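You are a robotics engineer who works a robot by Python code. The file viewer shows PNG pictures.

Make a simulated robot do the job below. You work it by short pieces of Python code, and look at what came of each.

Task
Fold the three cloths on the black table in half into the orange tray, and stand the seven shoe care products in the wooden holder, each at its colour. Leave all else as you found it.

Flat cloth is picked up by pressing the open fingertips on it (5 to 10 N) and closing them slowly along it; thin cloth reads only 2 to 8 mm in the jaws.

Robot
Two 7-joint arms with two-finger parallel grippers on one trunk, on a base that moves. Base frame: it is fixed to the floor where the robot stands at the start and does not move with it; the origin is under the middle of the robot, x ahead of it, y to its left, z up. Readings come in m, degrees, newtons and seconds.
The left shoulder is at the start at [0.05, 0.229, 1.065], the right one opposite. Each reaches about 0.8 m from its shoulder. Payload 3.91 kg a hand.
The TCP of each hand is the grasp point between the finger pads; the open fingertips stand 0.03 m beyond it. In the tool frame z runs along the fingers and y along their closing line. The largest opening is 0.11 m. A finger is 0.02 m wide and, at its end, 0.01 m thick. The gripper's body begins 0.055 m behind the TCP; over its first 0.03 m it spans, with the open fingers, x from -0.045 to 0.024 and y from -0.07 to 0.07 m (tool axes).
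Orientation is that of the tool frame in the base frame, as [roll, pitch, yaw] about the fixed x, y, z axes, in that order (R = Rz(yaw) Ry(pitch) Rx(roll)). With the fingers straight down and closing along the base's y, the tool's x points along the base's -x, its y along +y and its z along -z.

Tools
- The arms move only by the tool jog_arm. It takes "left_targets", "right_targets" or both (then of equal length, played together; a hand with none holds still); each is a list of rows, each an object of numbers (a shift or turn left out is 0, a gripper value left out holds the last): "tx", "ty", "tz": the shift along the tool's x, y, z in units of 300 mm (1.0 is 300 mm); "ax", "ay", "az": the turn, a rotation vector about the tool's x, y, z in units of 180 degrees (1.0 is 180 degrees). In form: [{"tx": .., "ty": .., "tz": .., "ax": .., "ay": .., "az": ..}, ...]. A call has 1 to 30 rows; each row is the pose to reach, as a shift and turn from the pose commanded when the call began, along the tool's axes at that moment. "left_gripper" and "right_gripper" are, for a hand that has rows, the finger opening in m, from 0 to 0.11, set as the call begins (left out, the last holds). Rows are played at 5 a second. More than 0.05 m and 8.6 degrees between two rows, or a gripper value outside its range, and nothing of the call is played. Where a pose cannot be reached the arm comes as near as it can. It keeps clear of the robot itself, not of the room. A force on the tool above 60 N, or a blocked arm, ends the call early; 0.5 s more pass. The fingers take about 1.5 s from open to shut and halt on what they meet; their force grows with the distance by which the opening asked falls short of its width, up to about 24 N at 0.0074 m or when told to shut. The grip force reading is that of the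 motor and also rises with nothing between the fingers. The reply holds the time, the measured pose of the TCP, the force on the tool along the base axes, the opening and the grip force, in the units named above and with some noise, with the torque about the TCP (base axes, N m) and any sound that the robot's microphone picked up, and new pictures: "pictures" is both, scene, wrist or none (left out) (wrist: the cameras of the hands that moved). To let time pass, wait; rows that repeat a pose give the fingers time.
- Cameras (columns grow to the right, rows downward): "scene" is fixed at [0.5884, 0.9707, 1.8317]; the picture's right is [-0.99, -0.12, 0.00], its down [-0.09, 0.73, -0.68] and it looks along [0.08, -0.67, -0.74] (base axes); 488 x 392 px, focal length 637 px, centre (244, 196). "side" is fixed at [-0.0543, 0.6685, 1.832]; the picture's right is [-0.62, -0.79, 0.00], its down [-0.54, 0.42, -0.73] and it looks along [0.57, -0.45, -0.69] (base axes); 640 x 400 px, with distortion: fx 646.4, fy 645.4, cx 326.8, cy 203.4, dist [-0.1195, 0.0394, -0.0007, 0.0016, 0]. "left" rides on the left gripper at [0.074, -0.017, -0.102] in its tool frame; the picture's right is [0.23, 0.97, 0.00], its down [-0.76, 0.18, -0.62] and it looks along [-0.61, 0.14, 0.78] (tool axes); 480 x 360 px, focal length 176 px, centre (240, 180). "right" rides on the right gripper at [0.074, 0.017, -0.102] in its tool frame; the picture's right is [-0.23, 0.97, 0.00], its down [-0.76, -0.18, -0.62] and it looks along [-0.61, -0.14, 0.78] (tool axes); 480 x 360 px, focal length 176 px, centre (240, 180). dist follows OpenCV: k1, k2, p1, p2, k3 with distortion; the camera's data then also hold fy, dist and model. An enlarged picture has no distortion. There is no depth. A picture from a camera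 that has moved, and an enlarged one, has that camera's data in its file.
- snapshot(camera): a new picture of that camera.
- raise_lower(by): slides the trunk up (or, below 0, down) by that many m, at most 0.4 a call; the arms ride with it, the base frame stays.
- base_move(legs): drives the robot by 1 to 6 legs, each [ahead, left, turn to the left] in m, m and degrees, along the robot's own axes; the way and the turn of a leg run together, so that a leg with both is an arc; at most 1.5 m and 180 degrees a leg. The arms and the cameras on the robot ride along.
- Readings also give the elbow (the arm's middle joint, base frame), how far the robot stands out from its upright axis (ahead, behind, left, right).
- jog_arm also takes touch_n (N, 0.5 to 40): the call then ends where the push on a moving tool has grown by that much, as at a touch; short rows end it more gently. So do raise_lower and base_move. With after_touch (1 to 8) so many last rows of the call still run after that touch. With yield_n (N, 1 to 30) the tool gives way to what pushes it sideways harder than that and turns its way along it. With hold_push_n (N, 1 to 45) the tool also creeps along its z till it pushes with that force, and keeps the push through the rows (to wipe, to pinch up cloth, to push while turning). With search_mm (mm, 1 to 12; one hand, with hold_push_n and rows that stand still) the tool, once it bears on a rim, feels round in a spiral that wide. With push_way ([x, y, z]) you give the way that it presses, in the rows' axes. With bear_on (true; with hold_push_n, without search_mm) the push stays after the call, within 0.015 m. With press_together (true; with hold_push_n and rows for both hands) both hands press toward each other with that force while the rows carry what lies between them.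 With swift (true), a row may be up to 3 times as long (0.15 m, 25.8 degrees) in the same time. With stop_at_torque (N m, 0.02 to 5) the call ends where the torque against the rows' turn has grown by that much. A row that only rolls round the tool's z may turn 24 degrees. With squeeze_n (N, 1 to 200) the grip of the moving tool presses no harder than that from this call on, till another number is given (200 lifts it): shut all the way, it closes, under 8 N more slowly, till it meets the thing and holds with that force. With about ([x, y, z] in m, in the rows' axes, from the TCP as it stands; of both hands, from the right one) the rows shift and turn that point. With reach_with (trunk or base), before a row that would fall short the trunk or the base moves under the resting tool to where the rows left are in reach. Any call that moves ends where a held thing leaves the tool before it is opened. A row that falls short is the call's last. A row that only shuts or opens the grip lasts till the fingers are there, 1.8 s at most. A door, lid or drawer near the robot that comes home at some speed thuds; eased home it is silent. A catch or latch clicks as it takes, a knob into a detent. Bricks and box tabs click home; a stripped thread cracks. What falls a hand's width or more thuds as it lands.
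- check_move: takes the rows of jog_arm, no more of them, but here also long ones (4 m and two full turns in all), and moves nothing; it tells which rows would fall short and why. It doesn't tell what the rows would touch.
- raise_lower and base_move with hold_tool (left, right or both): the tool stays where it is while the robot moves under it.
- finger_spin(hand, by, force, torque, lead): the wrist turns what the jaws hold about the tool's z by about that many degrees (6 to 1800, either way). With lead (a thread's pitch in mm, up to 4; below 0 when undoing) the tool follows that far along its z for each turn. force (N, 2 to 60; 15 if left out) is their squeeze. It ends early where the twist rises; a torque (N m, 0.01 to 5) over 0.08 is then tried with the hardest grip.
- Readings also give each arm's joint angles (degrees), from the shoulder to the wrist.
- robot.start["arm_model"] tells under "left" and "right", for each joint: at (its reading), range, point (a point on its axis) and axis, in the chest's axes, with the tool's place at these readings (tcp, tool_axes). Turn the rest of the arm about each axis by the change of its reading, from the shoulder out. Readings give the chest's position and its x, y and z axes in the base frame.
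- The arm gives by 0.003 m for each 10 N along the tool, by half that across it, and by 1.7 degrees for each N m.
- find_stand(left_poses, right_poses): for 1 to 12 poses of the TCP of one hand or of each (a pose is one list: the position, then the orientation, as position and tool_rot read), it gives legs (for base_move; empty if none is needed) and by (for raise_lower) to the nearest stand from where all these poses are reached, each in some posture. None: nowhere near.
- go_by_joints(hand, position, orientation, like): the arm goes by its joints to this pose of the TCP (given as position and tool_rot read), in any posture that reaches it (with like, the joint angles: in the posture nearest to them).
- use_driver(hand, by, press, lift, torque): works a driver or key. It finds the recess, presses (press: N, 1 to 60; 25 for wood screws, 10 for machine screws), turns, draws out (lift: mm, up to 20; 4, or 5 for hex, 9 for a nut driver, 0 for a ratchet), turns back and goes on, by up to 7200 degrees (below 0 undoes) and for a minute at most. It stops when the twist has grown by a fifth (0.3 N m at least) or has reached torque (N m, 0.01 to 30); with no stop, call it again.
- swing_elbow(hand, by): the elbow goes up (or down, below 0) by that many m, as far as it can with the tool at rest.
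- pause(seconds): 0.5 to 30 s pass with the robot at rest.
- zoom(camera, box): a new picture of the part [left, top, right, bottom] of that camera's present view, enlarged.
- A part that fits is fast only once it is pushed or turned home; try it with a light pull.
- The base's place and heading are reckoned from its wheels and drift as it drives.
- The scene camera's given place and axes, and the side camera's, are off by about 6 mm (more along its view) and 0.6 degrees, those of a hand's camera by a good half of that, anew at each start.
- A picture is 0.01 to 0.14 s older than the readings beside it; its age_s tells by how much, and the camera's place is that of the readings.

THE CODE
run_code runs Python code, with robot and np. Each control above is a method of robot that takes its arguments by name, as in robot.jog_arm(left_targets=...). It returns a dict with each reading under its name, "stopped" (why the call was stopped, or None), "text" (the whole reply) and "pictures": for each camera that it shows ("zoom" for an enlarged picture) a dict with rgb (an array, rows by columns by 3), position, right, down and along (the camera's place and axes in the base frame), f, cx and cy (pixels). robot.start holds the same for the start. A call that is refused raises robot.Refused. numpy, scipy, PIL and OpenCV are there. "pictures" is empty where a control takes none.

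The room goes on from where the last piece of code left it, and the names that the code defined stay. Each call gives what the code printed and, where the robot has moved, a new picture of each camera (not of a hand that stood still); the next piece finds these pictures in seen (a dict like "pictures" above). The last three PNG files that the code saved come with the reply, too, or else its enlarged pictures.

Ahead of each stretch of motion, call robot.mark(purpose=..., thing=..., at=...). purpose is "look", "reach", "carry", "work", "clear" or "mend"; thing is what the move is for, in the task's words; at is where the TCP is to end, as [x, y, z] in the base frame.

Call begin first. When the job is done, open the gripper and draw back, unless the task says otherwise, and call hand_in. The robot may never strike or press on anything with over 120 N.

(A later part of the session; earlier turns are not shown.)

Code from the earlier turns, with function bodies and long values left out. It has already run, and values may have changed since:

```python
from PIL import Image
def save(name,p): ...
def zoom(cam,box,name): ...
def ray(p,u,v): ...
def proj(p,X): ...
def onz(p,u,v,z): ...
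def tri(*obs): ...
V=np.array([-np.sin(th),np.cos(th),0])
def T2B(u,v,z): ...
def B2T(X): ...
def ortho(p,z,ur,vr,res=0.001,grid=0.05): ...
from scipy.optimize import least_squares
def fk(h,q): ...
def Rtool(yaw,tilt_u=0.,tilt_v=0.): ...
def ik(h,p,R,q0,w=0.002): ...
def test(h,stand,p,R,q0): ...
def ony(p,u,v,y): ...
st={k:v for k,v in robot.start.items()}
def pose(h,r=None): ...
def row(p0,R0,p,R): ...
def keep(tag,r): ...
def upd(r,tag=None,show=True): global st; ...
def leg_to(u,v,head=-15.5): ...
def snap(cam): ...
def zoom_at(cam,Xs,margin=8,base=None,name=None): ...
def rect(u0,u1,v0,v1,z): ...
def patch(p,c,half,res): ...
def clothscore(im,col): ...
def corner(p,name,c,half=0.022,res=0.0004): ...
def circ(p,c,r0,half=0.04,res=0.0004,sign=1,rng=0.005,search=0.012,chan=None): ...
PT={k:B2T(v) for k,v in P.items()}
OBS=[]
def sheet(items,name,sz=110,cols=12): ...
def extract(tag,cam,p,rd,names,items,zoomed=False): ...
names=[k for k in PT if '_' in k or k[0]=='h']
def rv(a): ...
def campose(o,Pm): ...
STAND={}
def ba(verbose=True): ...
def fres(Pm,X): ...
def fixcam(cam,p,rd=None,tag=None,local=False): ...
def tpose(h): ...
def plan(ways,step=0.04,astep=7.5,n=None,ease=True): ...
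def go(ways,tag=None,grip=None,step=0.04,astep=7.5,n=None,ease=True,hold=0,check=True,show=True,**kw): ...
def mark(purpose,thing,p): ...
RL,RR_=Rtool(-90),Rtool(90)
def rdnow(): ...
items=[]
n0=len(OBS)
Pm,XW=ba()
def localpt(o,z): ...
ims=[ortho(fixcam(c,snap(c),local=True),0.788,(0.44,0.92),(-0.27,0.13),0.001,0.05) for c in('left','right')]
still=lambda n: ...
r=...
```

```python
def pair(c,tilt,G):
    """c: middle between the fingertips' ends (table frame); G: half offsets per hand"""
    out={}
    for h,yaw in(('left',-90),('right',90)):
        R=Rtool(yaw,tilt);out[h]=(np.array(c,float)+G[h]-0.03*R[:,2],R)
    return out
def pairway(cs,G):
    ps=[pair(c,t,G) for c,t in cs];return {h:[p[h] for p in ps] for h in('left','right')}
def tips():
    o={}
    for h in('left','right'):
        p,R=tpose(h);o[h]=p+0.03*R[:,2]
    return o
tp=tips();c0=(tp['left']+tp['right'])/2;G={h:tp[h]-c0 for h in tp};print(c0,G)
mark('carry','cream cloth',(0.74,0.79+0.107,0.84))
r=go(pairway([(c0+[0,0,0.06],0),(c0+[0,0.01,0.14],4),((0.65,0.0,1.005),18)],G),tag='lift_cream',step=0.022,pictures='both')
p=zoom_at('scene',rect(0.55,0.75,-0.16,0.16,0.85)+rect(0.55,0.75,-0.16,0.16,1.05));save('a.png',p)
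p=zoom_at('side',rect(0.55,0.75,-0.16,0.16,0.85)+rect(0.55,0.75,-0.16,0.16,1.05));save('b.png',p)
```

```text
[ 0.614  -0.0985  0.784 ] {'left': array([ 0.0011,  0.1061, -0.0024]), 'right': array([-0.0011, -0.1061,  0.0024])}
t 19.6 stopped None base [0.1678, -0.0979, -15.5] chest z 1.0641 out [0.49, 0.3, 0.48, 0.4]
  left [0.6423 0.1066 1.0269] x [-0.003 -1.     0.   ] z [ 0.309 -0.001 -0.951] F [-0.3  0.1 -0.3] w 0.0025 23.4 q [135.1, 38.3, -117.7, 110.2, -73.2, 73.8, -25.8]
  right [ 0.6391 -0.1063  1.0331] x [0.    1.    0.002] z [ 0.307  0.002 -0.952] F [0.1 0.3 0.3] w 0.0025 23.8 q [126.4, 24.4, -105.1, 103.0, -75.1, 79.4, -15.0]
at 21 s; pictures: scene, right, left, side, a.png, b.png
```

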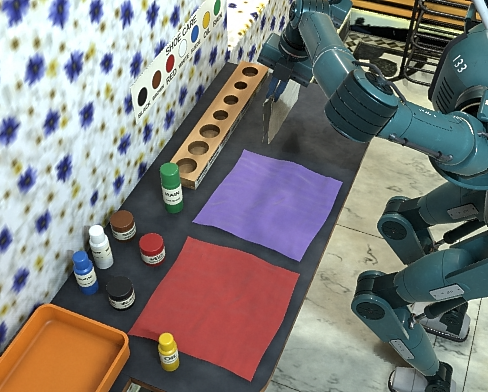

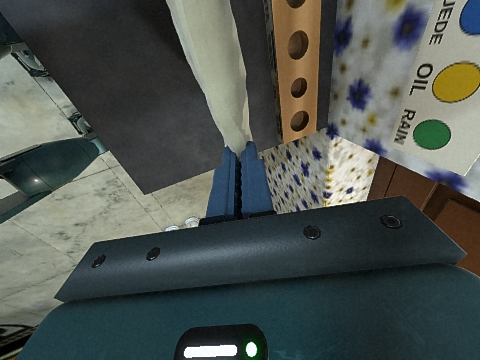

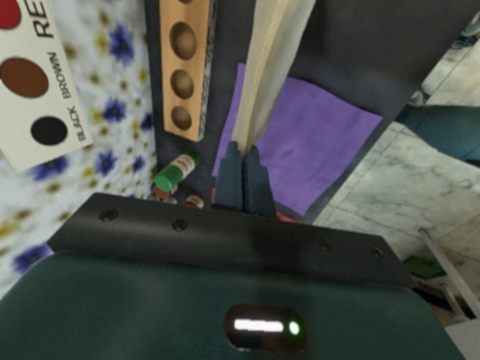

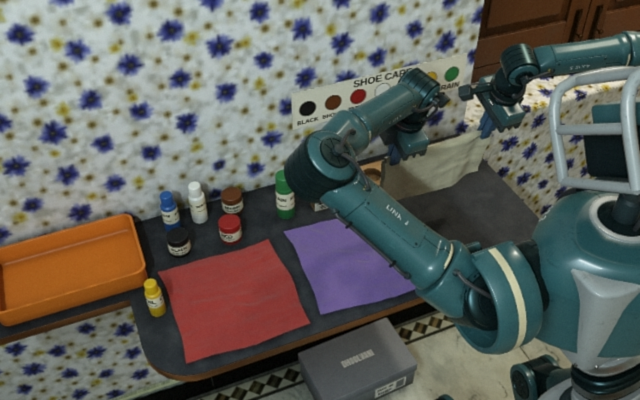

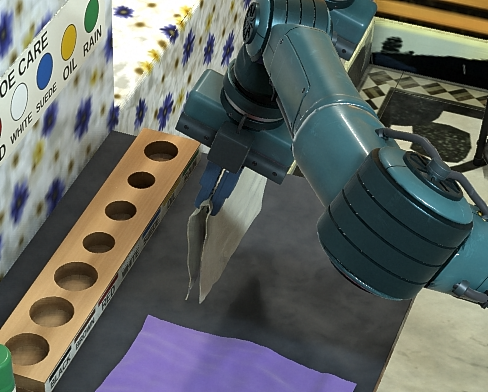

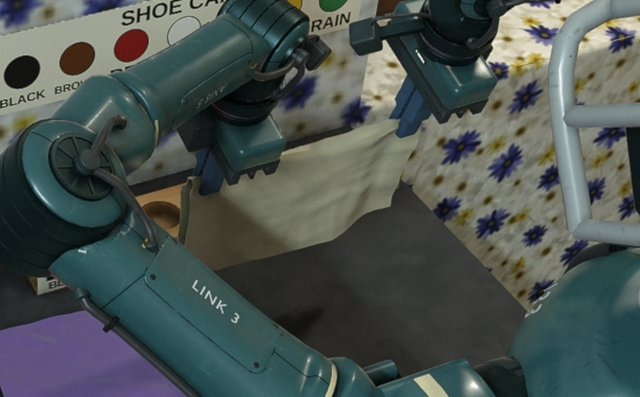

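```python
OBS[104]['ok']=False
def onv(p,u,v,vv):
    o,d=ray(p,u,v); return B2T(o+d*(vv-o@V)/(d@V))
p=zoom_at('scene',rect(0.55,0.75,-0.16,0.16,0.85)+rect(0.55,0.75,-0.16,0.16,1.05));q=fixcam('scene',p)
print(onv(q,187,300,0.127),onv(q,201,303,0.127),onv(q,205,205,0.125))
ps=zoom_at('side',rect(0.70,0.92,0.62,0.96,0.83)+rect(0.70,0.92,0.62,0.96,0.78));pc=zoom_at('scene',rect(0.70,0.92,0.62,0.96,0.83)+rect(0.70,0.92,0.62,0.96,0.78))
qs,qc=fixcam('side',ps),fixcam('scene',pc)
Image.fromarray(np.vstack([np.hstack([ortho(q_,z,(0.66,0.94),(0.60,0.98),0.0006,0.02) for q_ in(qs,qc)]) for z in(0.828,0.785)])).save('o1.png')
```

```text
[0.6673 0.127  0.8821] [0.6516 0.127  0.8833] [0.6518 0.125  1.0109]
at 21 s; pictures: o1.png
```

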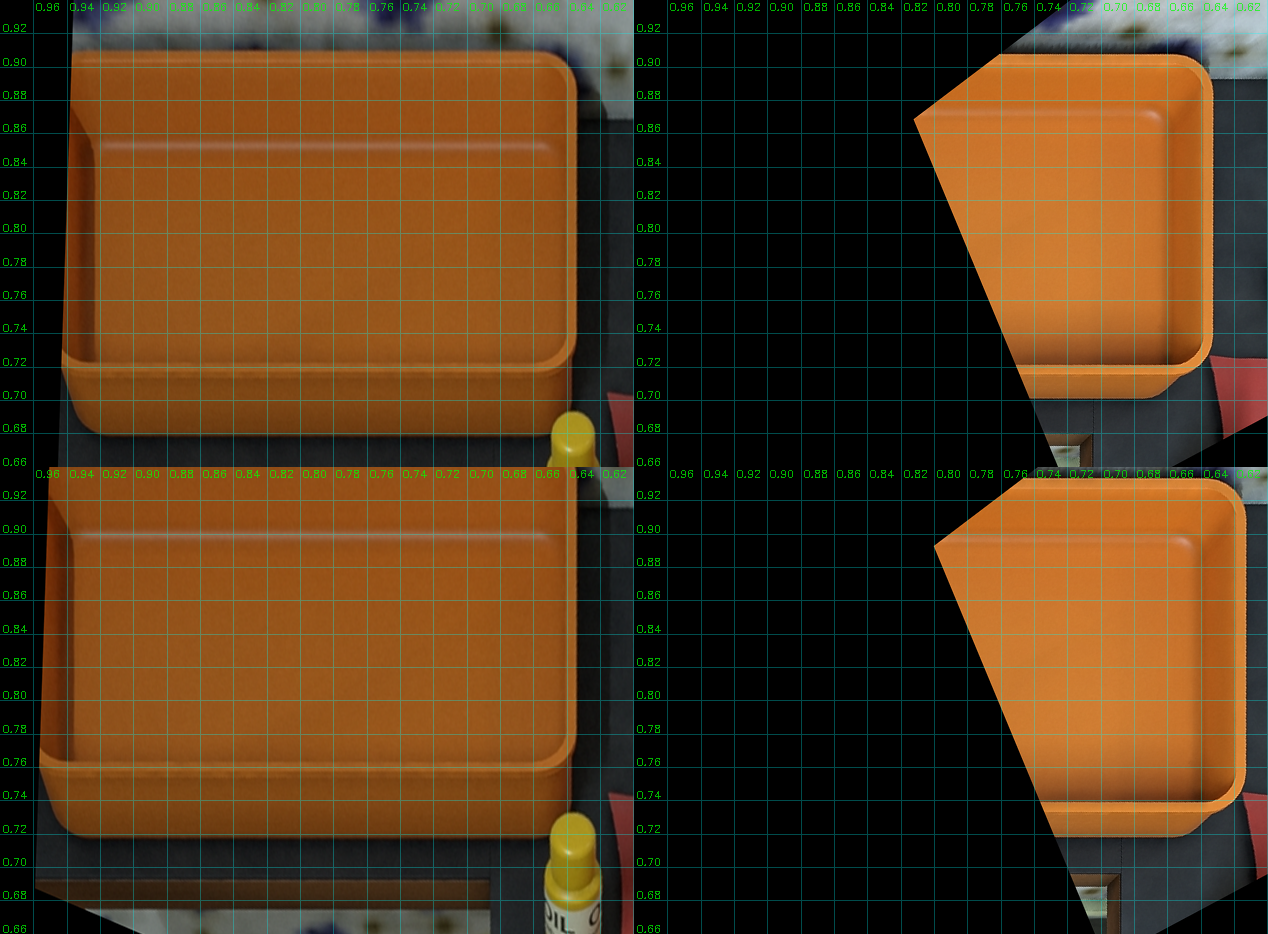

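```python
r=upd(robot.raise_lower(by=0.035),show=False)
lg=leg_to(0.2,0.735);print(lg)
r=upd(robot.base_move(legs=[lg]),'tray1')
```

```text
[0.01204380988821091, 0.7844700980255848, 0.0]
t 28.8 stopped None base [0.384, 0.6497, -15.7] chest z 1.0984 out [0.49, 0.3, 0.48, 0.4]
  left [0.652  0.8822 1.062 ] x [-0.007 -1.    -0.   ] z [ 0.309 -0.002 -0.951] F [-0.6 -0.3  0. ] w 0.0025 24.0 q [135.2, 38.3, -117.8, 110.1, -73.0, 73.9, -26.0]
  right [0.6477 0.669  1.0677] x [0.005 1.    0.002] z [ 0.307  0.    -0.952] F [0.3 0.2 0.1] w 0.0025 24.1 q [127.2, 24.3, -106.1, 103.0, -74.3, 78.6, -15.3]
at 29 s; pictures: scene, right, left, side
```

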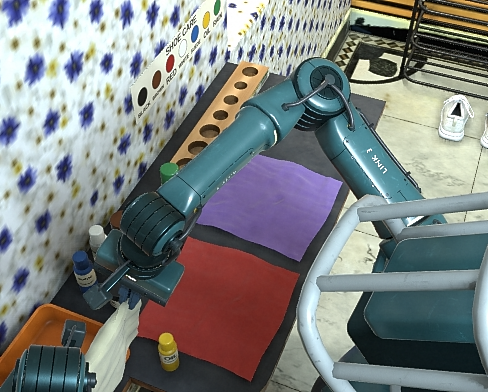

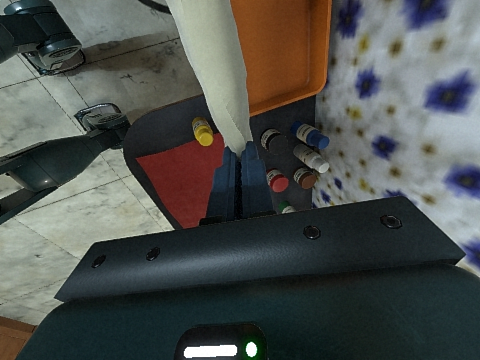

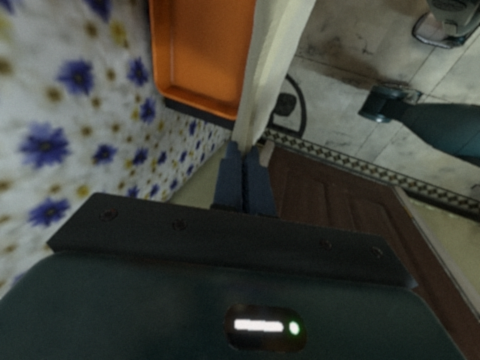

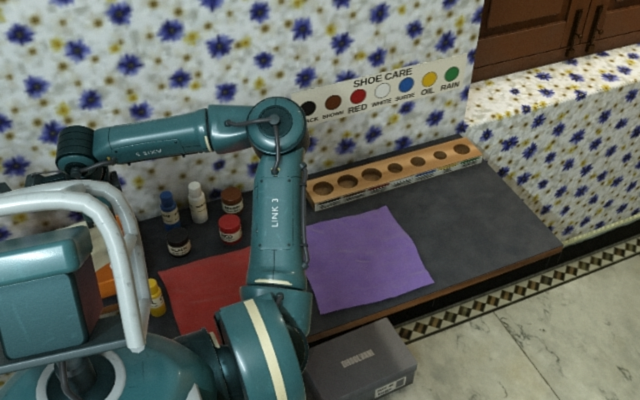

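```python
def traymap(z=0.828,name='o1.png',box=(0.66,0.96,0.56,1.0)):
    ims=[]
    for cam in('left','right'):
        v0,v1=(0.78,1.0) if cam=='left' else (0.56,0.80)
        p=zoom_at(cam,rect(box[0],box[1],v0,v1,z),4);ims.append(ortho(fixcam(cam,p,local=True),z,box[:2],box[2:],0.0006,0.02))
    Image.fromarray(np.hstack(ims)).save(name)
traymap()
```

```text
at 29 s; pictures: o1.png
```

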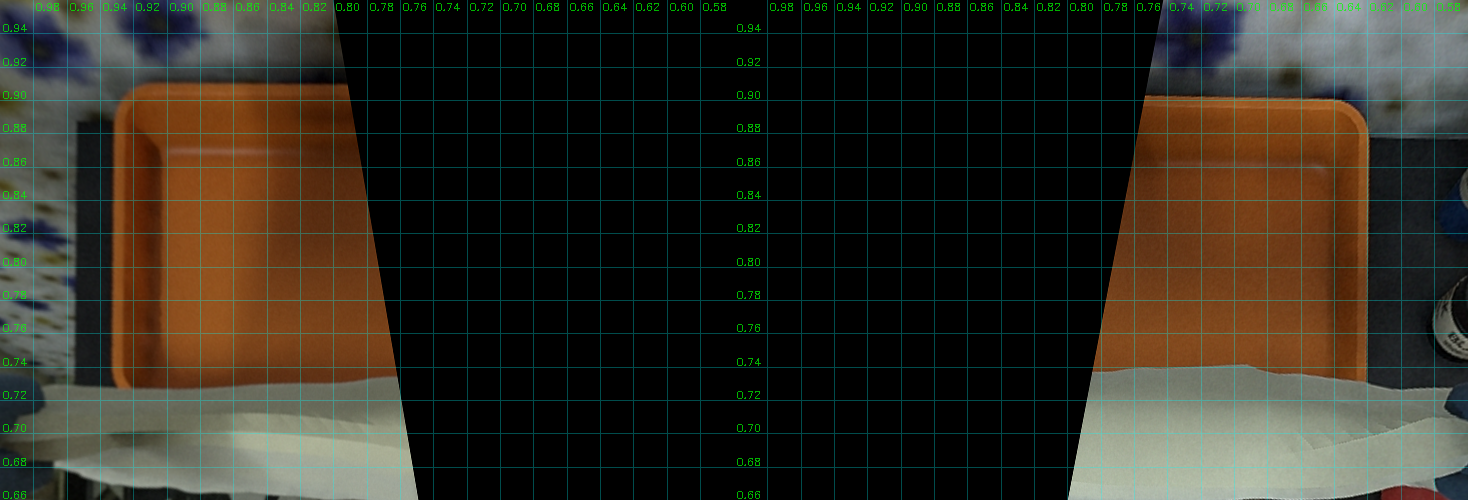

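```python
G={'left':np.array([0.003,0.1062,-0.0024]),'right':np.array([-0.003,-0.1062,0.0024])}
vc=0.776;zf=0.786
way=[((0.80,vc,1.0),28),((0.862,vc,0.95),30),((0.866,vc,zf+0.127),30),((0.853,vc,zf+0.108),27),((0.813,vc,zf+0.074),19),((0.774,vc,zf+0.040),10),((0.753,vc,zf+0.017),5)]
mark('carry','cream cloth',(0.753,vc+0.106,zf+0.045))
rows,ps=plan(pairway(way,G),step=0.017);print(len(rows['left']))
r=go(pairway(way,G),tag='lay_cream',step=0.017,pictures='both')
```

```text
28
t 34.7 stopped None base [0.384, 0.6496, -15.7] chest z 1.0984 out [0.61, 0.3, 0.42, 0.35]
  left [0.7531 0.8813 0.8305] x [-0.002 -1.    -0.002] z [ 0.087  0.002 -0.996] F [ 0.6  0.3 -0.2] w 0.0025 24.1 q [100.4, 24.2, -122.6, 77.4, -77.3, 61.9, -41.3]
  right [0.7472 0.6695 0.8352] x [-0.002  1.    -0.002] z [ 0.085 -0.002 -0.996] F [0.1 0.2 0.3] w 0.0025 24.3 q [95.6, 12.6, -114.0, 71.2, -81.2, 67.8, -33.7]
at 35 s; pictures: scene, right, left, side
```

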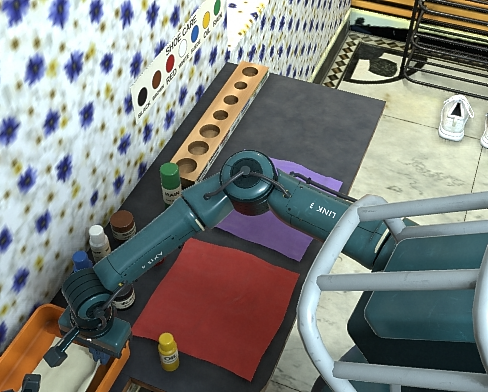

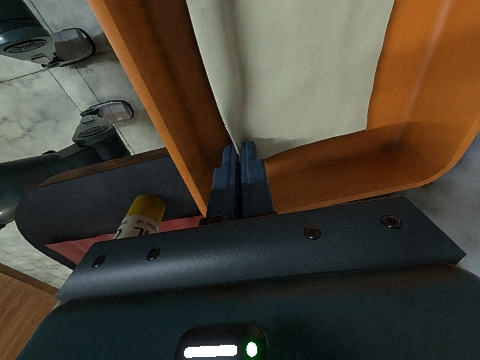

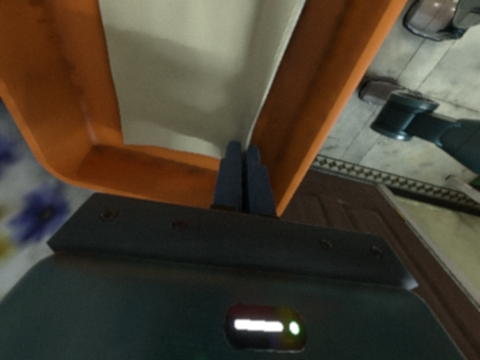

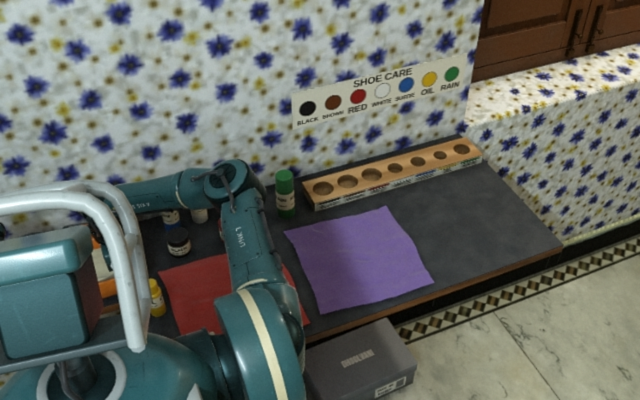

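```python
def release_up(ways,grip,wait=3,tag=None,step=0.035,**kw):
    rows,ps=plan(ways,step)
    a={h+'_targets':still(wait)+r_ for h,r_ in rows.items()}
    c=robot.check_move(**a)
    if c['text'].strip()!='every row is in reach': raise RuntimeError(c['text'])
    for h in rows: a[h+'_gripper']=float(grip)
    return upd(robot.jog_arm(**a,**kw),tag)
mark('clear','cream cloth',(0.66,vc+0.106,0.97))
r=release_up(pairway([((0.752,vc,zf+0.075),4),((0.735,vc,0.915),2),((0.66,vc,0.94),0)],G),0.018,tag='rel_cream',pictures='both')
traymap(0.79)
```

```text
t 42.1 stopped None base [0.384, 0.6496, -15.7] chest z 1.0981 out [0.52, 0.3, 0.46, 0.39]
  left [0.6631 0.8824 0.9682] x [-0.002 -1.     0.002] z [ 0.005 -0.002 -1.   ] F [ 0.  -0.1  0.3] w 0.0185 0.1 q [119.2, 34.4, -118.0, 99.2, -67.8, 76.6, -33.6]
  right [0.6568 0.6691 0.9719] x [0.002 1.    0.002] z [ 0.009  0.002 -1.   ] F [0.2 0.1 0.3] w 0.0185 0.0 q [112.3, 21.4, -107.4, 93.4, -70.0, 80.3, -23.0]
at 42 s; pictures: scene, right, left, side, o1.png
```

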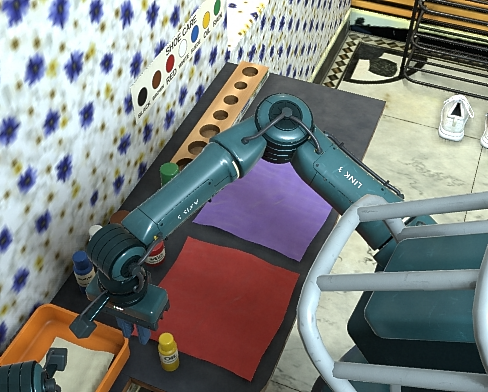

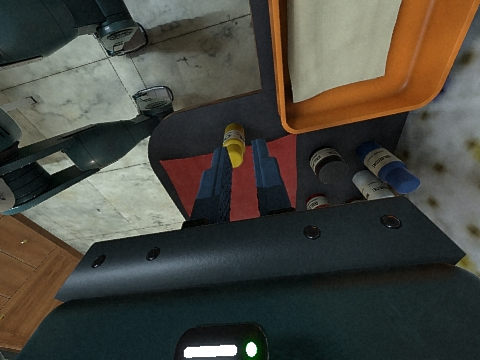

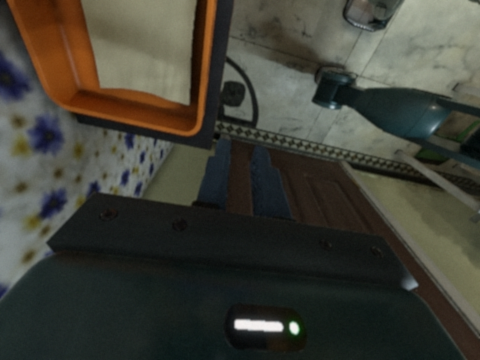

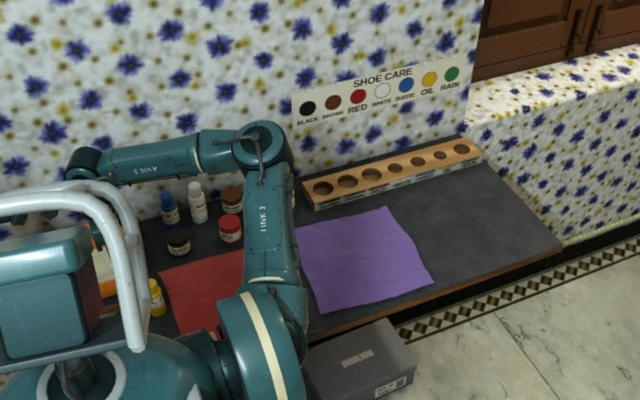

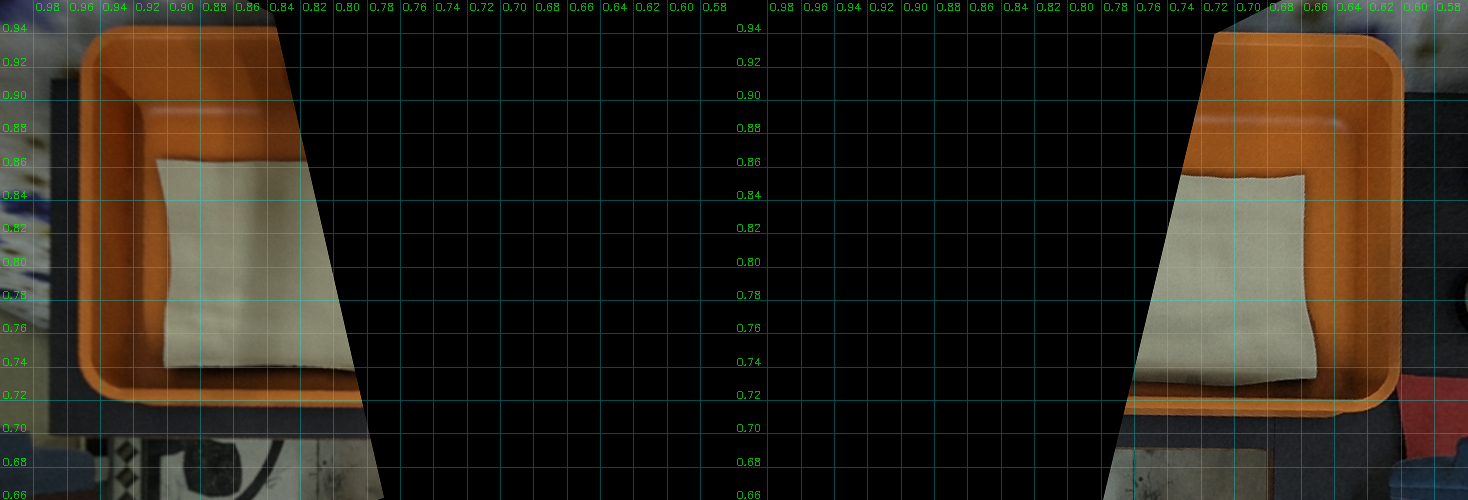

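```python
mark('reach','purple cloth',(0.624,0.305,0.815))
lg=leg_to(0.19,0.16);print(lg)
r=upd(robot.base_move(legs=[lg]),'drive3')
def corners_now(tag,col,extra=()):
    items=[];n0=len(OBS)
    for cam in('left','right'): extract(tag,cam,snap(cam),rdnow(),[k for k in names if k.startswith(col) or k in extra],items,True)
    out={}
    for o in OBS[n0:]:
        out[(o['cam'],o['name'])]=localpt(o,B2T(XW[o['name']])[2]);print(o['cam'],o['name'],out[(o['cam'],o['name'])],'world',B2T(XW[o['name']]))
    if items: sheet(items,'sheet.png')
    return out
cn=corners_now('drive3','pur')
```

```text
[-0.005443654867361133, -0.5686045344904072, 0.1999999999999993]
t 47.4 stopped None base [0.2252, 0.1051, -16.5] chest z 1.0982 out [0.52, 0.3, 0.46, 0.39]
  left [0.6579 0.31   0.9678] x [-0.012 -1.     0.   ] z [ 0.002 -0.    -1.   ] F [-0.3  0.   0.1] w 0.0185 0.1 q [119.1, 34.4, -118.0, 99.2, -67.8, 76.6, -33.6]
  right [0.6495 0.0966 0.9723] x [0.01  1.    0.002] z [ 0.007  0.002 -1.   ] F [-0.1 -0.3  0.4] w 0.0185 0.0 q [112.2, 21.4, -107.3, 93.2, -69.9, 80.4, -23.1]
right pur_FR [0.7243 0.056  0.7868] world [0.7356 0.0693 0.7868]
right pur_NR [0.4726 0.0744 0.7849] world [0.4849 0.0819 0.7849]
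at 47 s; pictures: scene, right, left, side, sheet.png
```

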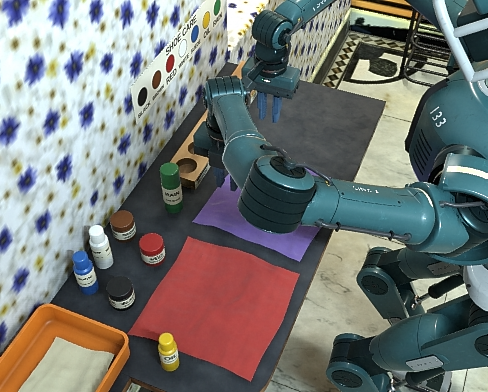

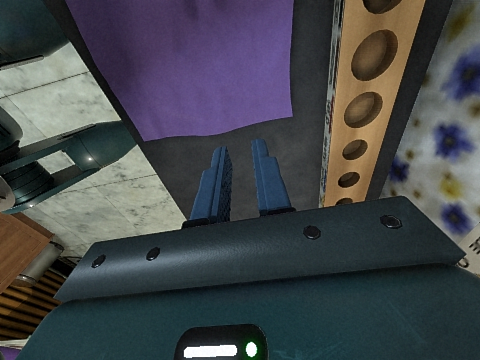

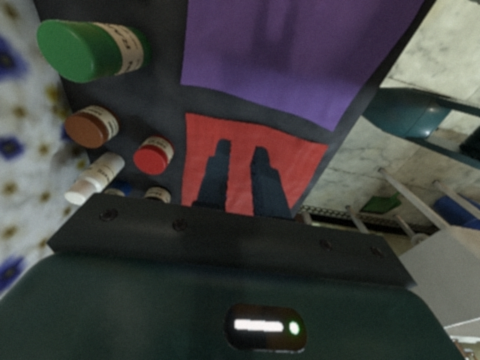

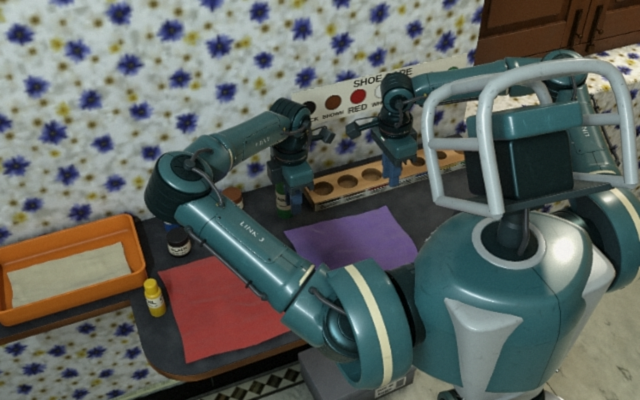

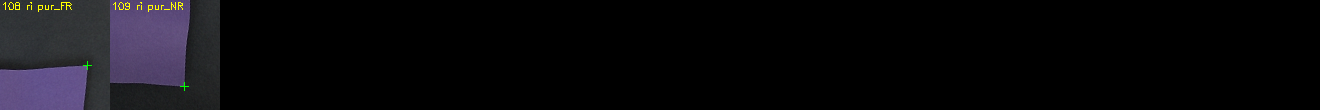

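```python
def w2l(Xt,s,rd=None):
    """world (table frame) -> frame of the present readings, s=(du,dv,dtheta) of the stand"""
    rd=rd or st;b=B2T(np.r_[rd['robot x, y, heading'][:2],0])
    return b+rv([0,0,-s[2]])@(np.array(Xt)-b-np.r_[s[:2],0])
def fitstand(pairs):
    f=least_squares(lambda s:np.r_[np.concatenate([(w2l(a,s)-b)[:2] for a,b in pairs])/0.002,s[2]/0.02],np.zeros(3));return f.x
def extract2(tag,s,nms,cams=('left','right')):
    global PT
    keepPT=PT;PT={k:w2l(v,s) for k,v in PT.items()};items=[];n0=len(OBS)
    try:
        for cam in cams: extract(tag,cam,snap(cam),rdnow(),nms,items,True)
    finally: PT=keepPT
    out={}
    for o in OBS[n0:]:
        w=B2T(XW[o['name']]);out[(o['cam'],o['name'])]=localpt(o,w[2]);print(o['cam'],o['name'],out[(o['cam'],o['name'])],'world',w)
    if items: sheet(items,'sheet.png')
    return out
for k in XW: PT[k]=B2T(XW[k])
s=fitstand([(PT[n],x) for (c,n),x in cn.items()]);print(s)
del OBS[108:]
cn=extract2('drive3',s,[k for k in names if k[:2]!='cr'])
p=zoom_at('side',rect(0.73,0.89,0.65,0.93,0.79));save('a.png',p)
Image.fromarray(np.hstack([ortho(fixcam(c,snap(c),local=True),0.786,(0.44,0.80),(0.02,0.40),0.0006,0.02) for c in('left','right')])).save('o1.png')
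```

```text
[0.0102 0.0034 0.017 ]
left red_FR [0.7398 0.3431 0.7867] world [0.742  0.3614 0.7867]
left red_NR [0.4919 0.3464 0.7839] world [0.4921 0.3612 0.7839]
left pur_FL [0.7485 0.3038 0.7863] world [0.7515 0.3221 0.7863]
left pur_NL [0.5007 0.3209 0.7877] world [0.5012 0.3353 0.7877]
right pur_FR [0.7243 0.056  0.7868] world [0.7356 0.0693 0.7868]
right pur_NR [0.4726 0.0745 0.7849] world [0.4849 0.0819 0.7849]
right h2 [0.8186 0.1124 0.8083] world [0.8275 0.1277 0.8083]
right h3 [0.817  0.048  0.8082] world [0.8275 0.0634 0.8082]
right h4 [ 0.8153 -0.0162  0.8083] world [ 0.8274 -0.0006  0.8083]
right h5 [ 0.8137 -0.0802  0.8083] world [ 0.8274 -0.0648  0.8083]
right h6 [ 0.812  -0.1441  0.8082] world [ 0.8273 -0.129   0.8082]
at 47 s; pictures: sheet.png, a.png, o1.png
```

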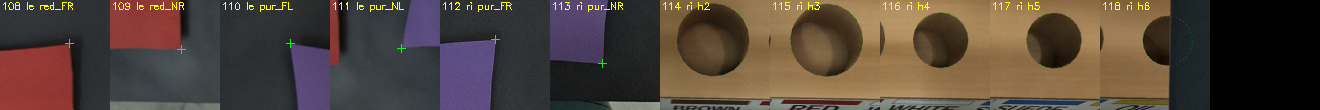

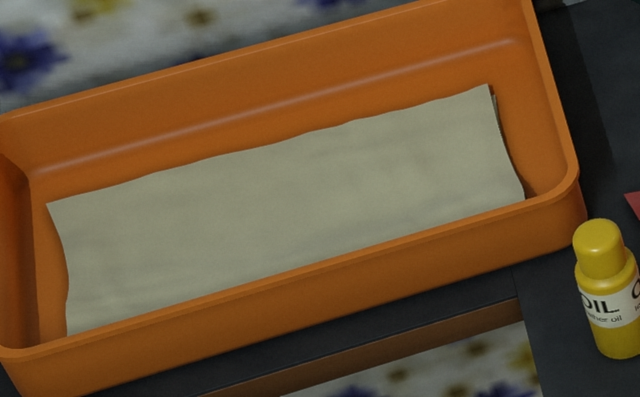

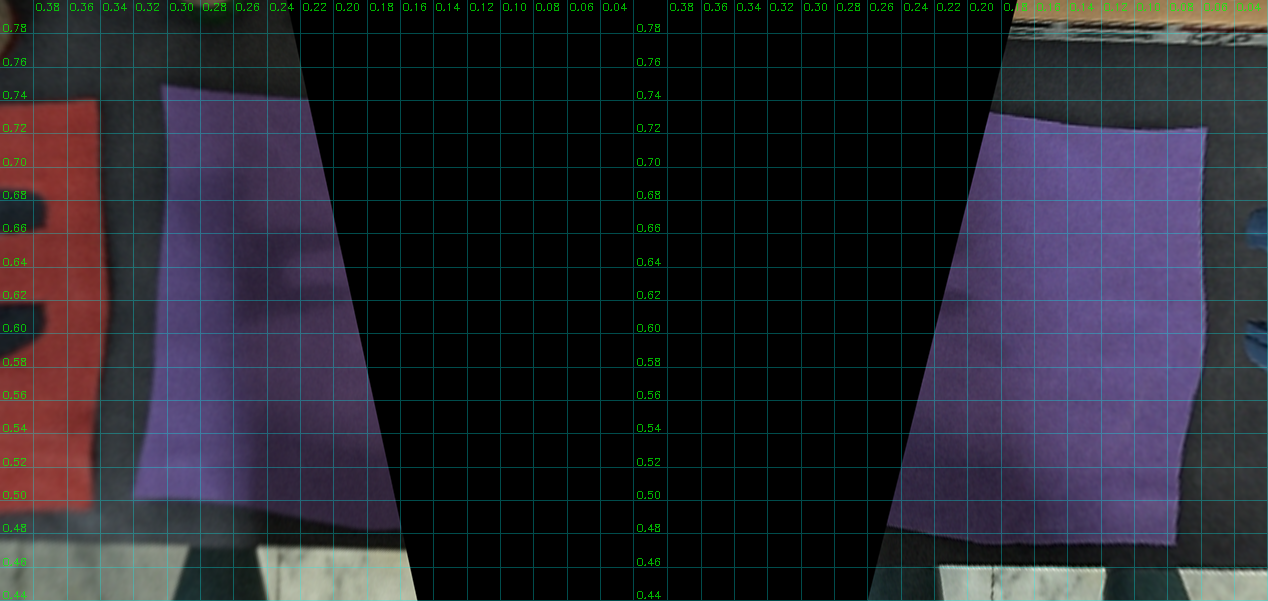

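```python
OBS[118]['ok']=False
def pinch(thing,pl,pr,dyaw,tag):
    Rl,Rr=Rtool(-90+dyaw),Rtool(90+dyaw);zl,zr=0.8125,0.8165
    mark('reach',thing,(pl[0],pl[1],zl))
    go({'left':[((pl[0],pl[1],zl+0.06),Rl),((pl[0],pl[1],zl+0.016),Rl)],'right':[((pr[0],pr[1],zr+0.06),Rr),((pr[0],pr[1],zr+0.016),Rr)]},tag=tag,grip=0.05,step=0.028,pictures='wrist')
    go({'left':[((pl[0],pl[1],zl-0.008),Rl)],'right':[((pr[0],pr[1],zr-0.008),Rr)]},step=0.006,ease=False,touch_n=3)
    mark('work',thing,(pl[0],pl[1],zl))
    upd(robot.jog_arm(left_targets=still(4),right_targets=still(4),hold_push_n=7))
    return upd(robot.jog_arm(left_targets=still(3),right_targets=still(3),hold_push_n=7,left_gripper=0.0,right_gripper=0.0,pictures='both'))
r=pinch('purple cloth',(0.623,0.288),(0.601,0.0755),-5,'pre_pur');STAND['pre_pur']='drive3'
```

```text
t 49.2 stopped None base [0.2252, 0.1053, -16.5] chest z 1.0973 out [0.49, 0.3, 0.44, 0.41]
  left [0.6229 0.2881 0.8284] x [-0.085 -0.996 -0.002] z [ 0.002  0.002 -1.   ] F [-0.5  0.2 -0.2] w 0.0504 0.0 q [106.5, 30.0, -125.7, 105.7, -82.5, 60.4, -24.9]
  right [0.601  0.0761 0.8322] x [ 0.091  0.996 -0.005] z [-0.    -0.005 -1.   ] F [0.2 0.1 0.1] w 0.0504 0.0 q [101.2, 24.8, -117.3, 106.1, -86.0, 65.9, -7.6]
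t 50.8 stopped stopped in row 4 (right hand): the force on the tool changed by as much as was asked; the commanded pose now lies on the row's line, as far along as the tool got base [0.2253, 0.1053, -16.5] chest z 1.098 out [0.49, 0.3, 0.44, 0.41]
  left [0.6228 0.2884 0.8119] x [-0.085 -0.996 -0.002] z [ 0.004  0.001 -1.   ] F [-0.3  0.3  1.6] w 0.0504 0.1 q [104.3, 29.4, -126.5, 104.7, -84.4, 58.8, -24.4]
  right [0.6006 0.0762 0.8165] x [0.091 0.996 0.003] z [ 0.     0.003 -1.   ] F [-0.4  0.1  1.3] w 0.0504 0.0 q [99.9, 24.2, -119.0, 105.4, -87.4, 63.6, -7.4]
t 51.8 stopped None base [0.2253, 0.1053, -16.5] chest z 1.098 out [0.49, 0.3, 0.44, 0.41]
  left [0.6226 0.2884 0.8116] x [-0.085 -0.996 -0.002] z [ 0.005  0.001 -1.   ] F [-0.7  0.9  6.5] w 0.0504 0.2 q [104.2, 29.4, -126.5, 104.7, -84.6, 58.7, -24.3]
  right [0.6005 0.0761 0.8161] x [0.085 0.996 0.003] z [ 0.004  0.003 -1.   ] F [-1.2 -1.   7.2] w 0.0504 0.1 q [99.8, 24.2, -119.0, 105.3, -87.6, 63.5, -7.6]
t 57.4 stopped None base [0.2253, 0.1053, -16.5] chest z 1.098 out [0.49, 0.3, 0.44, 0.41]
  left [0.6229 0.2877 0.8115] x [-0.085 -0.996  0.003] z [ 0.005 -0.004 -1.   ] F [-0.4  0.9  5.3] w 0.005 3.3 q [104.0, 29.5, -126.2, 104.7, -84.6, 58.7, -24.3]
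  right [0.6019 0.0765 0.8164] x [0.087 0.996 0.   ] z [ 0.002 -0.    -1.   ] F [ 0.2 -0.   8.9] w 0.0031 3.8 q [99.6, 24.0, -118.8, 104.9, -87.5, 63.8, -7.7]
at 57 s; pictures: scene, right, left, side
```

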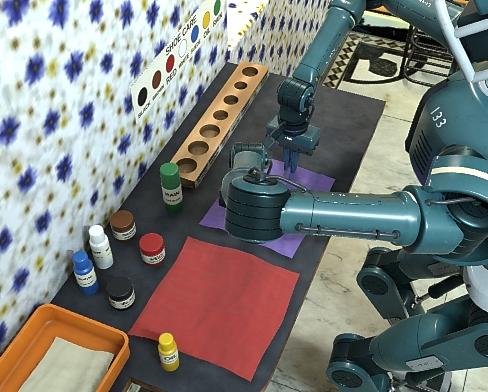

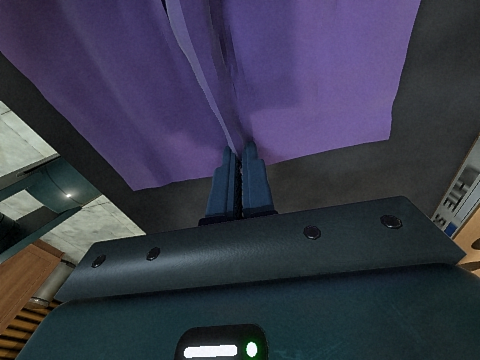

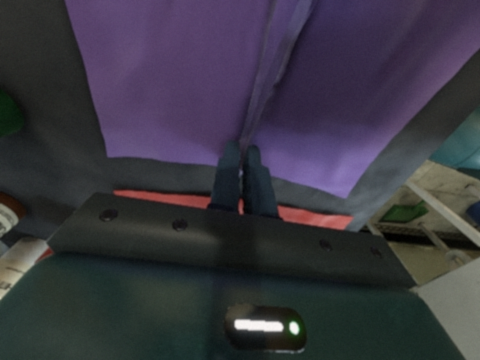

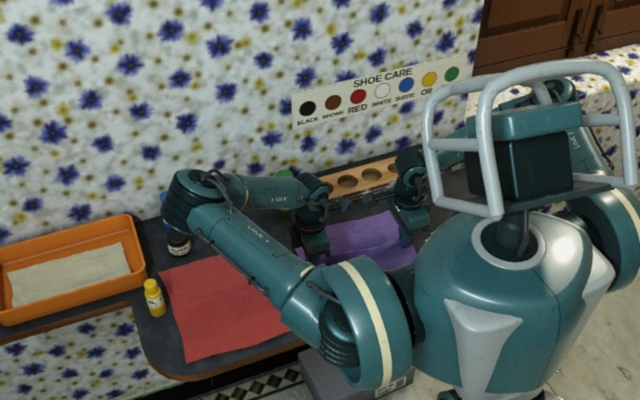

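```python
r=upd(robot.jog_arm(left_targets=still(3),right_targets=still(3),left_gripper=0.0,right_gripper=0.0))
def pair2(c,tilt,dyaw,half):
    out={};Rz=rv([0,0,np.radians(dyaw)])
    for h,yaw,s,dz in(('left',-90,1,-0.0024),('right',90,-1,0.0024)):
        R=Rz@Rtool(yaw,tilt);out[h]=(np.array(c,float)+Rz@np.array([0,s*half,dz])-0.03*R[:,2],R)
    return out
def pairway2(cs,half):
    ps=[pair2(c,t,d,half) for c,t,d in cs];return {h:[p[h] for p in ps] for h in('left','right')}
tp=tips();c0=(tp['left']+tp['right'])/2;dd=tp['left']-tp['right'];half=np.hypot(dd[0],dd[1])/2;dy0=-np.degrees(np.arctan2(dd[0],dd[1]));print(c0,half,dy0)
if min(st['left_finger_force'],st['right_finger_force'])>15 and min(st['left_gripper_width'],st['right_gripper_width'])>0.0012:
    mark('carry','purple cloth',(0.75,0.79+0.107,0.84))
    r=go(pairway2([(c0+[0,0,0.06],0,dy0),(c0+[0,0.005,0.14],4,dy0+1),((0.64,0.21,1.04),18,-2.5)],half),tag='lift_pur',step=0.024,pictures='both')
```

```text
t 58.1 stopped None base [0.2253, 0.1053, -16.5] chest z 1.098 out [0.49, 0.3, 0.44, 0.41]
  left [0.6229 0.2877 0.8115] x [-0.085 -0.996  0.003] z [ 0.005 -0.004 -1.   ] F [-0.5  0.8  6.5] w 0.005 4.0 q [104.0, 29.5, -126.2, 104.6, -84.6, 58.7, -24.3]
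  right [0.6019 0.0765 0.8164] x [0.087 0.996 0.   ] z [ 0.002 -0.    -1.   ] F [ 0.5 -0.3  8.5] w 0.0031 4.0 q [99.6, 24.0, -118.8, 104.9, -87.5, 63.9, -7.7]
[0.6125 0.1821 0.784 ] 0.10605208616945425 -5.6882953877822535
at 58 s; pictures: scene, side
```

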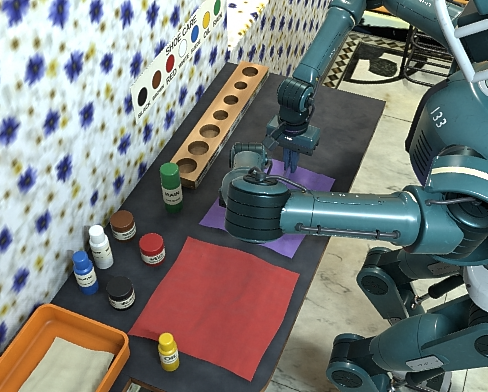

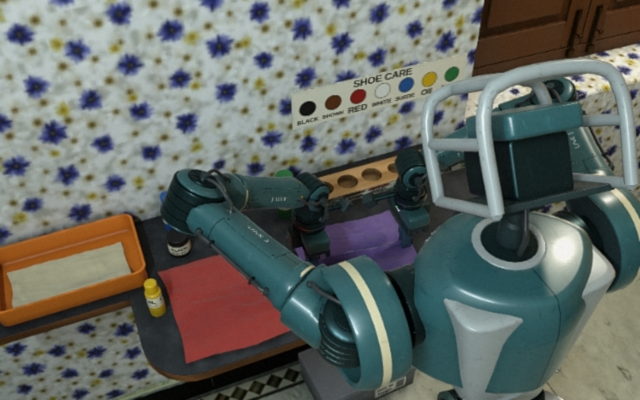

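```python
print(r['text'])
r=upd(robot.pause(seconds=1.0))
```

```text
clock: 58.1
left_position: [0.6771, 0.1108, 0.8115]
left_tool_rot: [-179.7, -0.2, -110.4]
left_wrist_force: [-0.3, 0.9, 6.5]
left_mean force: [-0.29, 1.21, 6.42]
left_ft_torque: [0.08, 0.0, 0.0]
left_gripper_width: 0.005
left_finger_force: 4.0
left_joint angles: [104.0, 29.5, -126.2, 104.6, -84.6, 58.7, -24.3]
left_elbow: [0.6391, 0.3679, 1.154]
right_position: [0.6005, -0.0871, 0.8164]
right_tool_rot: [179.9, 0.0, 69.5]
right_wrist_force: [0.4, -0.4, 8.5]
right_mean force: [0.39, -0.24, 8.35]
right_ft_torque: [-0.06, -0.03, 0.01]
right_gripper_width: 0.0031
right_finger_force: 4.0
right_joint angles: [99.6, 24.0, -118.8, 104.9, -87.5, 63.9, -7.7]
right_elbow: [0.4549, -0.3151, 1.1371]
left joints allow a turn about the tool's z of: [140.0, -200.0]
right joints allow a turn about the tool's z of: [180.0, -160.0]
trunk travel left (down, up): [-0.318, 0.185]
robot x, y, heading: [0.2253, 0.1053, -16.5]
stands out: [0.49, 0.3, 0.44, 0.41]
chest position: [0.2255, 0.1052, 1.098]
chest axes: [[0.9598, -0.2808, 0.001], [0.2808, 0.9598, 0.0], [-0.001, 0.0003, 1.0]]
t 59.1 stopped None base [0.2253, 0.1053, -16.5] chest z 1.098 out [0.49, 0.3, 0.44, 0.41]
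  left [0.6229 0.2877 0.8115] x [-0.085 -0.996  0.003] z [ 0.005 -0.004 -1.   ] F [-0.8  1.3  6.2] w 0.005 3.4 q [104.0, 29.5, -126.2, 104.7, -84.6, 58.7, -24.3]
  right [0.6019 0.0765 0.8164] x [0.087 0.996 0.   ] z [ 0.002 -0.    -1.   ] F [ 0.3 -0.   8.2] w 0.0031 4.7 q [99.6, 24.0, -118.8, 104.9, -87.5, 63.9, -7.7]
at 59 s; pictures: scene, side
```

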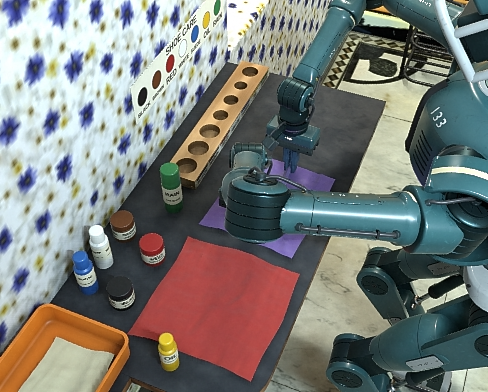

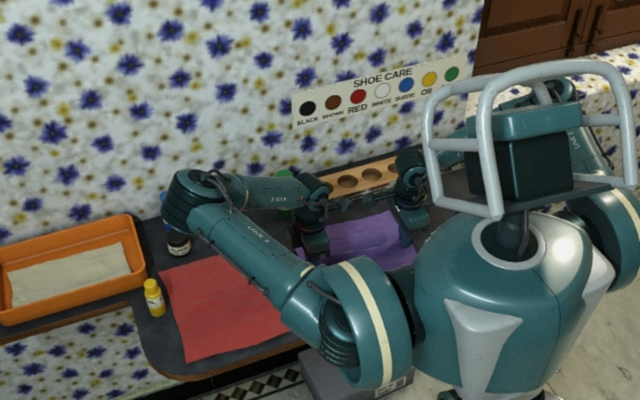

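```python
r=upd(robot.jog_arm(left_targets=still(6),right_targets=still(6),left_gripper=0.0,right_gripper=0.0,squeeze_n=200))
print(r['text'][-600:])
```

```text
t 60.4 stopped None base [0.2253, 0.1053, -16.5] chest z 1.098 out [0.49, 0.3, 0.44, 0.41]
  left [0.6229 0.2877 0.8115] x [-0.085 -0.996  0.003] z [ 0.005 -0.004 -1.   ] F [-0.5  1.1  6.5] w 0.005 3.8 q [104.0, 29.5, -126.2, 104.7, -84.6, 58.7, -24.3]
  right [0.6019 0.0765 0.8164] x [0.087 0.996 0.   ] z [ 0.002 -0.    -1.   ] F [ 0.3 -0.1  8.7] w 0.0031 4.4 q [99.6, 24.0, -118.8, 104.9, -87.5, 63.9, -7.7]
orce: [0.4, -0.3, 8.39]
right_ft_torque: [-0.07, -0.04, 0.01]
right_gripper_width: 0.0031
right_finger_force: 4.4
right_joint angles: [99.6, 24.0, -118.8, 104.9, -87.5, 63.9, -7.7]
right_elbow: [0.4549, -0.3151, 1.1371]
left joints allow a turn about the tool's z of: [140.0, -200.0]
right joints allow a turn about the tool's z of: [180.0, -160.0]
trunk travel left (down, up): [-0.318, 0.185]
robot x, y, heading: [0.2253, 0.1053, -16.5]
stands out: [0.49, 0.3, 0.44, 0.41]
chest position: [0.2255, 0.1052, 1.098]
chest axes: [[0.9598, -0.2808, 0.001], [0.2808, 0.9598, 0.0], [-0.001, 0.0003, 1.0]]
at 60 s; pictures: scene, side
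```

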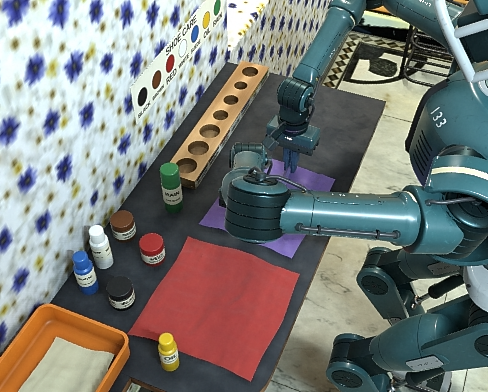

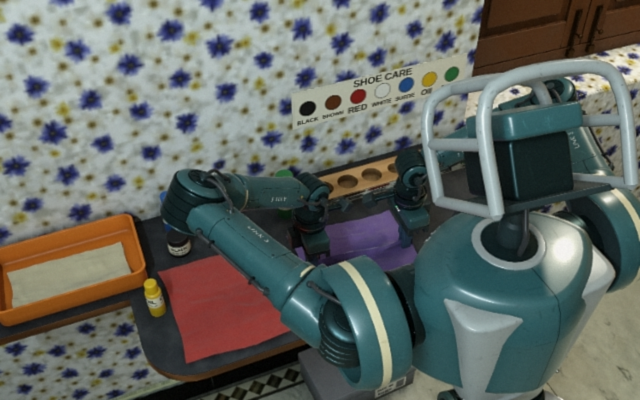

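```python
r=upd(robot.jog_arm(left_targets=still(5),right_targets=still(5),hold_push_n=7,left_gripper=0.0,right_gripper=0.0))
if min(st['left_finger_force'],st['right_finger_force'])<15:
    mark('mend','purple cloth',(0.623,0.288,0.8115))
    r=upd(robot.jog_arm(left_targets=still(2),right_targets=still(2),left_gripper=0.012,right_gripper=0.012))
    r=upd(robot.jog_arm(left_targets=still(8),right_targets=still(8),hold_push_n=7,left_gripper=0.0,right_gripper=0.0,pictures='both'))
```

```text
t 61.6 stopped None base [0.2253, 0.1053, -16.5] chest z 1.098 out [0.49, 0.3, 0.44, 0.41]
  left [0.6229 0.2876 0.8115] x [-0.085 -0.996  0.003] z [ 0.005 -0.004 -1.   ] F [-0.5  1.3  6.8] w 0.005 3.4 q [104.0, 29.5, -126.2, 104.7, -84.6, 58.8, -24.3]
  right [0.6019 0.0765 0.8164] x [0.087 0.996 0.   ] z [ 0.002 -0.    -1.   ] F [ 0.7 -0.2  6.6] w 0.0031 4.1 q [99.6, 24.0, -118.8, 104.9, -87.5, 63.9, -7.7]
t 62.8 stopped None base [0.2253, 0.1053, -16.5] chest z 1.0982 out [0.49, 0.3, 0.44, 0.41]
  left [0.6228 0.2877 0.8117] x [-0.085 -0.996  0.003] z [ 0.003 -0.004 -1.   ] F [ 0.1 -0.2  1.9] w 0.0118 0.0 q [104.0, 29.6, -126.2, 104.7, -84.5, 58.8, -24.4]
  right [0.6018 0.0766 0.8166] x [0.087 0.996 0.   ] z [ 0.003 -0.    -1.   ] F [-0.1  0.2  2. ] w 0.0115 0.1 q [99.7, 24.1, -118.8, 105.1, -87.6, 63.9, -7.5]
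t 69.4 stopped None base [0.2253, 0.1053, -16.5] chest z 1.0982 out [0.49, 0.3, 0.44, 0.41]
  left [0.6229 0.2876 0.8115] x [-0.085 -0.996  0.002] z [ 0.005 -0.002 -1.   ] F [-0.4  1.2  6.6] w 0.0031 5.2 q [103.9, 29.5, -126.1, 104.7, -84.8, 58.9, -24.2]
  right [0.602  0.0766 0.8164] x [0.087 0.996 0.007] z [ 0.002  0.007 -1.   ] F [-0.3 -0.6  6.8] w 0.0028 6.7 q [99.5, 24.3, -118.6, 105.0, -87.6, 63.7, -7.9]
at 69 s; pictures: scene, side
```

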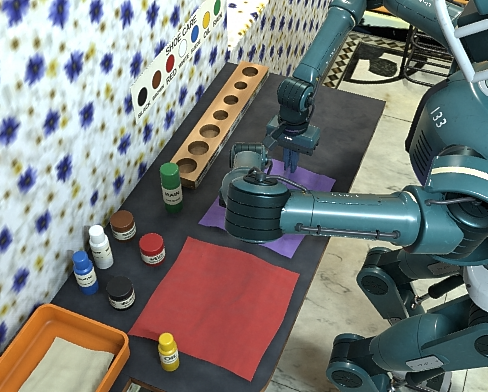

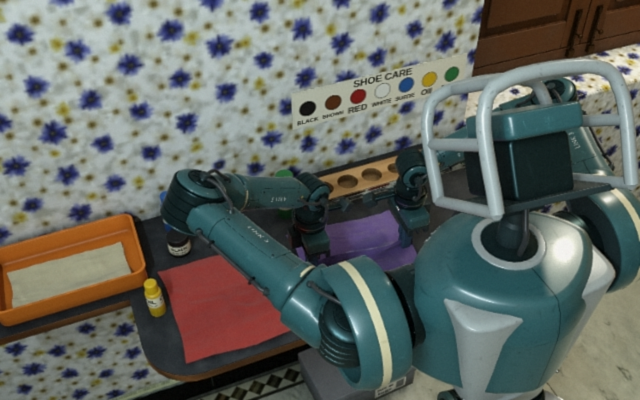

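```python
tp=tips();c0=(tp['left']+tp['right'])/2;dd=tp['left']-tp['right'];half=np.hypot(dd[0],dd[1])/2;dy0=-np.degrees(np.arctan2(dd[0],dd[1]));print(c0,half,dy0)
mark('carry','purple cloth',(0.75,0.79+0.107,0.84))
r=go(pairway2([(c0+[0,0,0.06],0,dy0),(c0+[0,0.005,0.14],4,dy0+1),((0.64,0.21,1.04),18,-2.5)],half),tag='lift_pur',step=0.024,pictures='both')
p=zoom_at('scene',rect(0.55,0.75,0.05,0.36,0.88)+rect(0.55,0.75,0.05,0.36,1.08));save('a.png',p)
p=zoom_at('side',rect(0.55,0.75,0.05,0.36,0.88)+rect(0.55,0.75,0.05,0.36,1.08));save('b.png',p)
```

```text
[0.6126 0.1822 0.784 ] 0.10590886401110274 -5.673336763263516
t 72.6 stopped None base [0.2253, 0.1053, -16.5] chest z 1.0986 out [0.48, 0.3, 0.49, 0.39]
  left [0.6375 0.3161 1.063 ] x [-0.047 -0.999 -0.002] z [ 0.304 -0.013 -0.953] F [-0.5  0.2 -0.1] w 0.0028 4.5 q [132.9, 41.5, -113.8, 112.2, -74.6, 76.9, -26.9]
  right [0.6268 0.1058 1.0674] x [ 0.04   0.999 -0.003] z [ 0.309 -0.016 -0.951] F [0.4 0.1 0.3] w 0.0028 5.7 q [125.6, 23.4, -102.8, 104.7, -75.8, 81.3, -10.3]
at 73 s; pictures: scene, right, left, side, a.png, b.png
```

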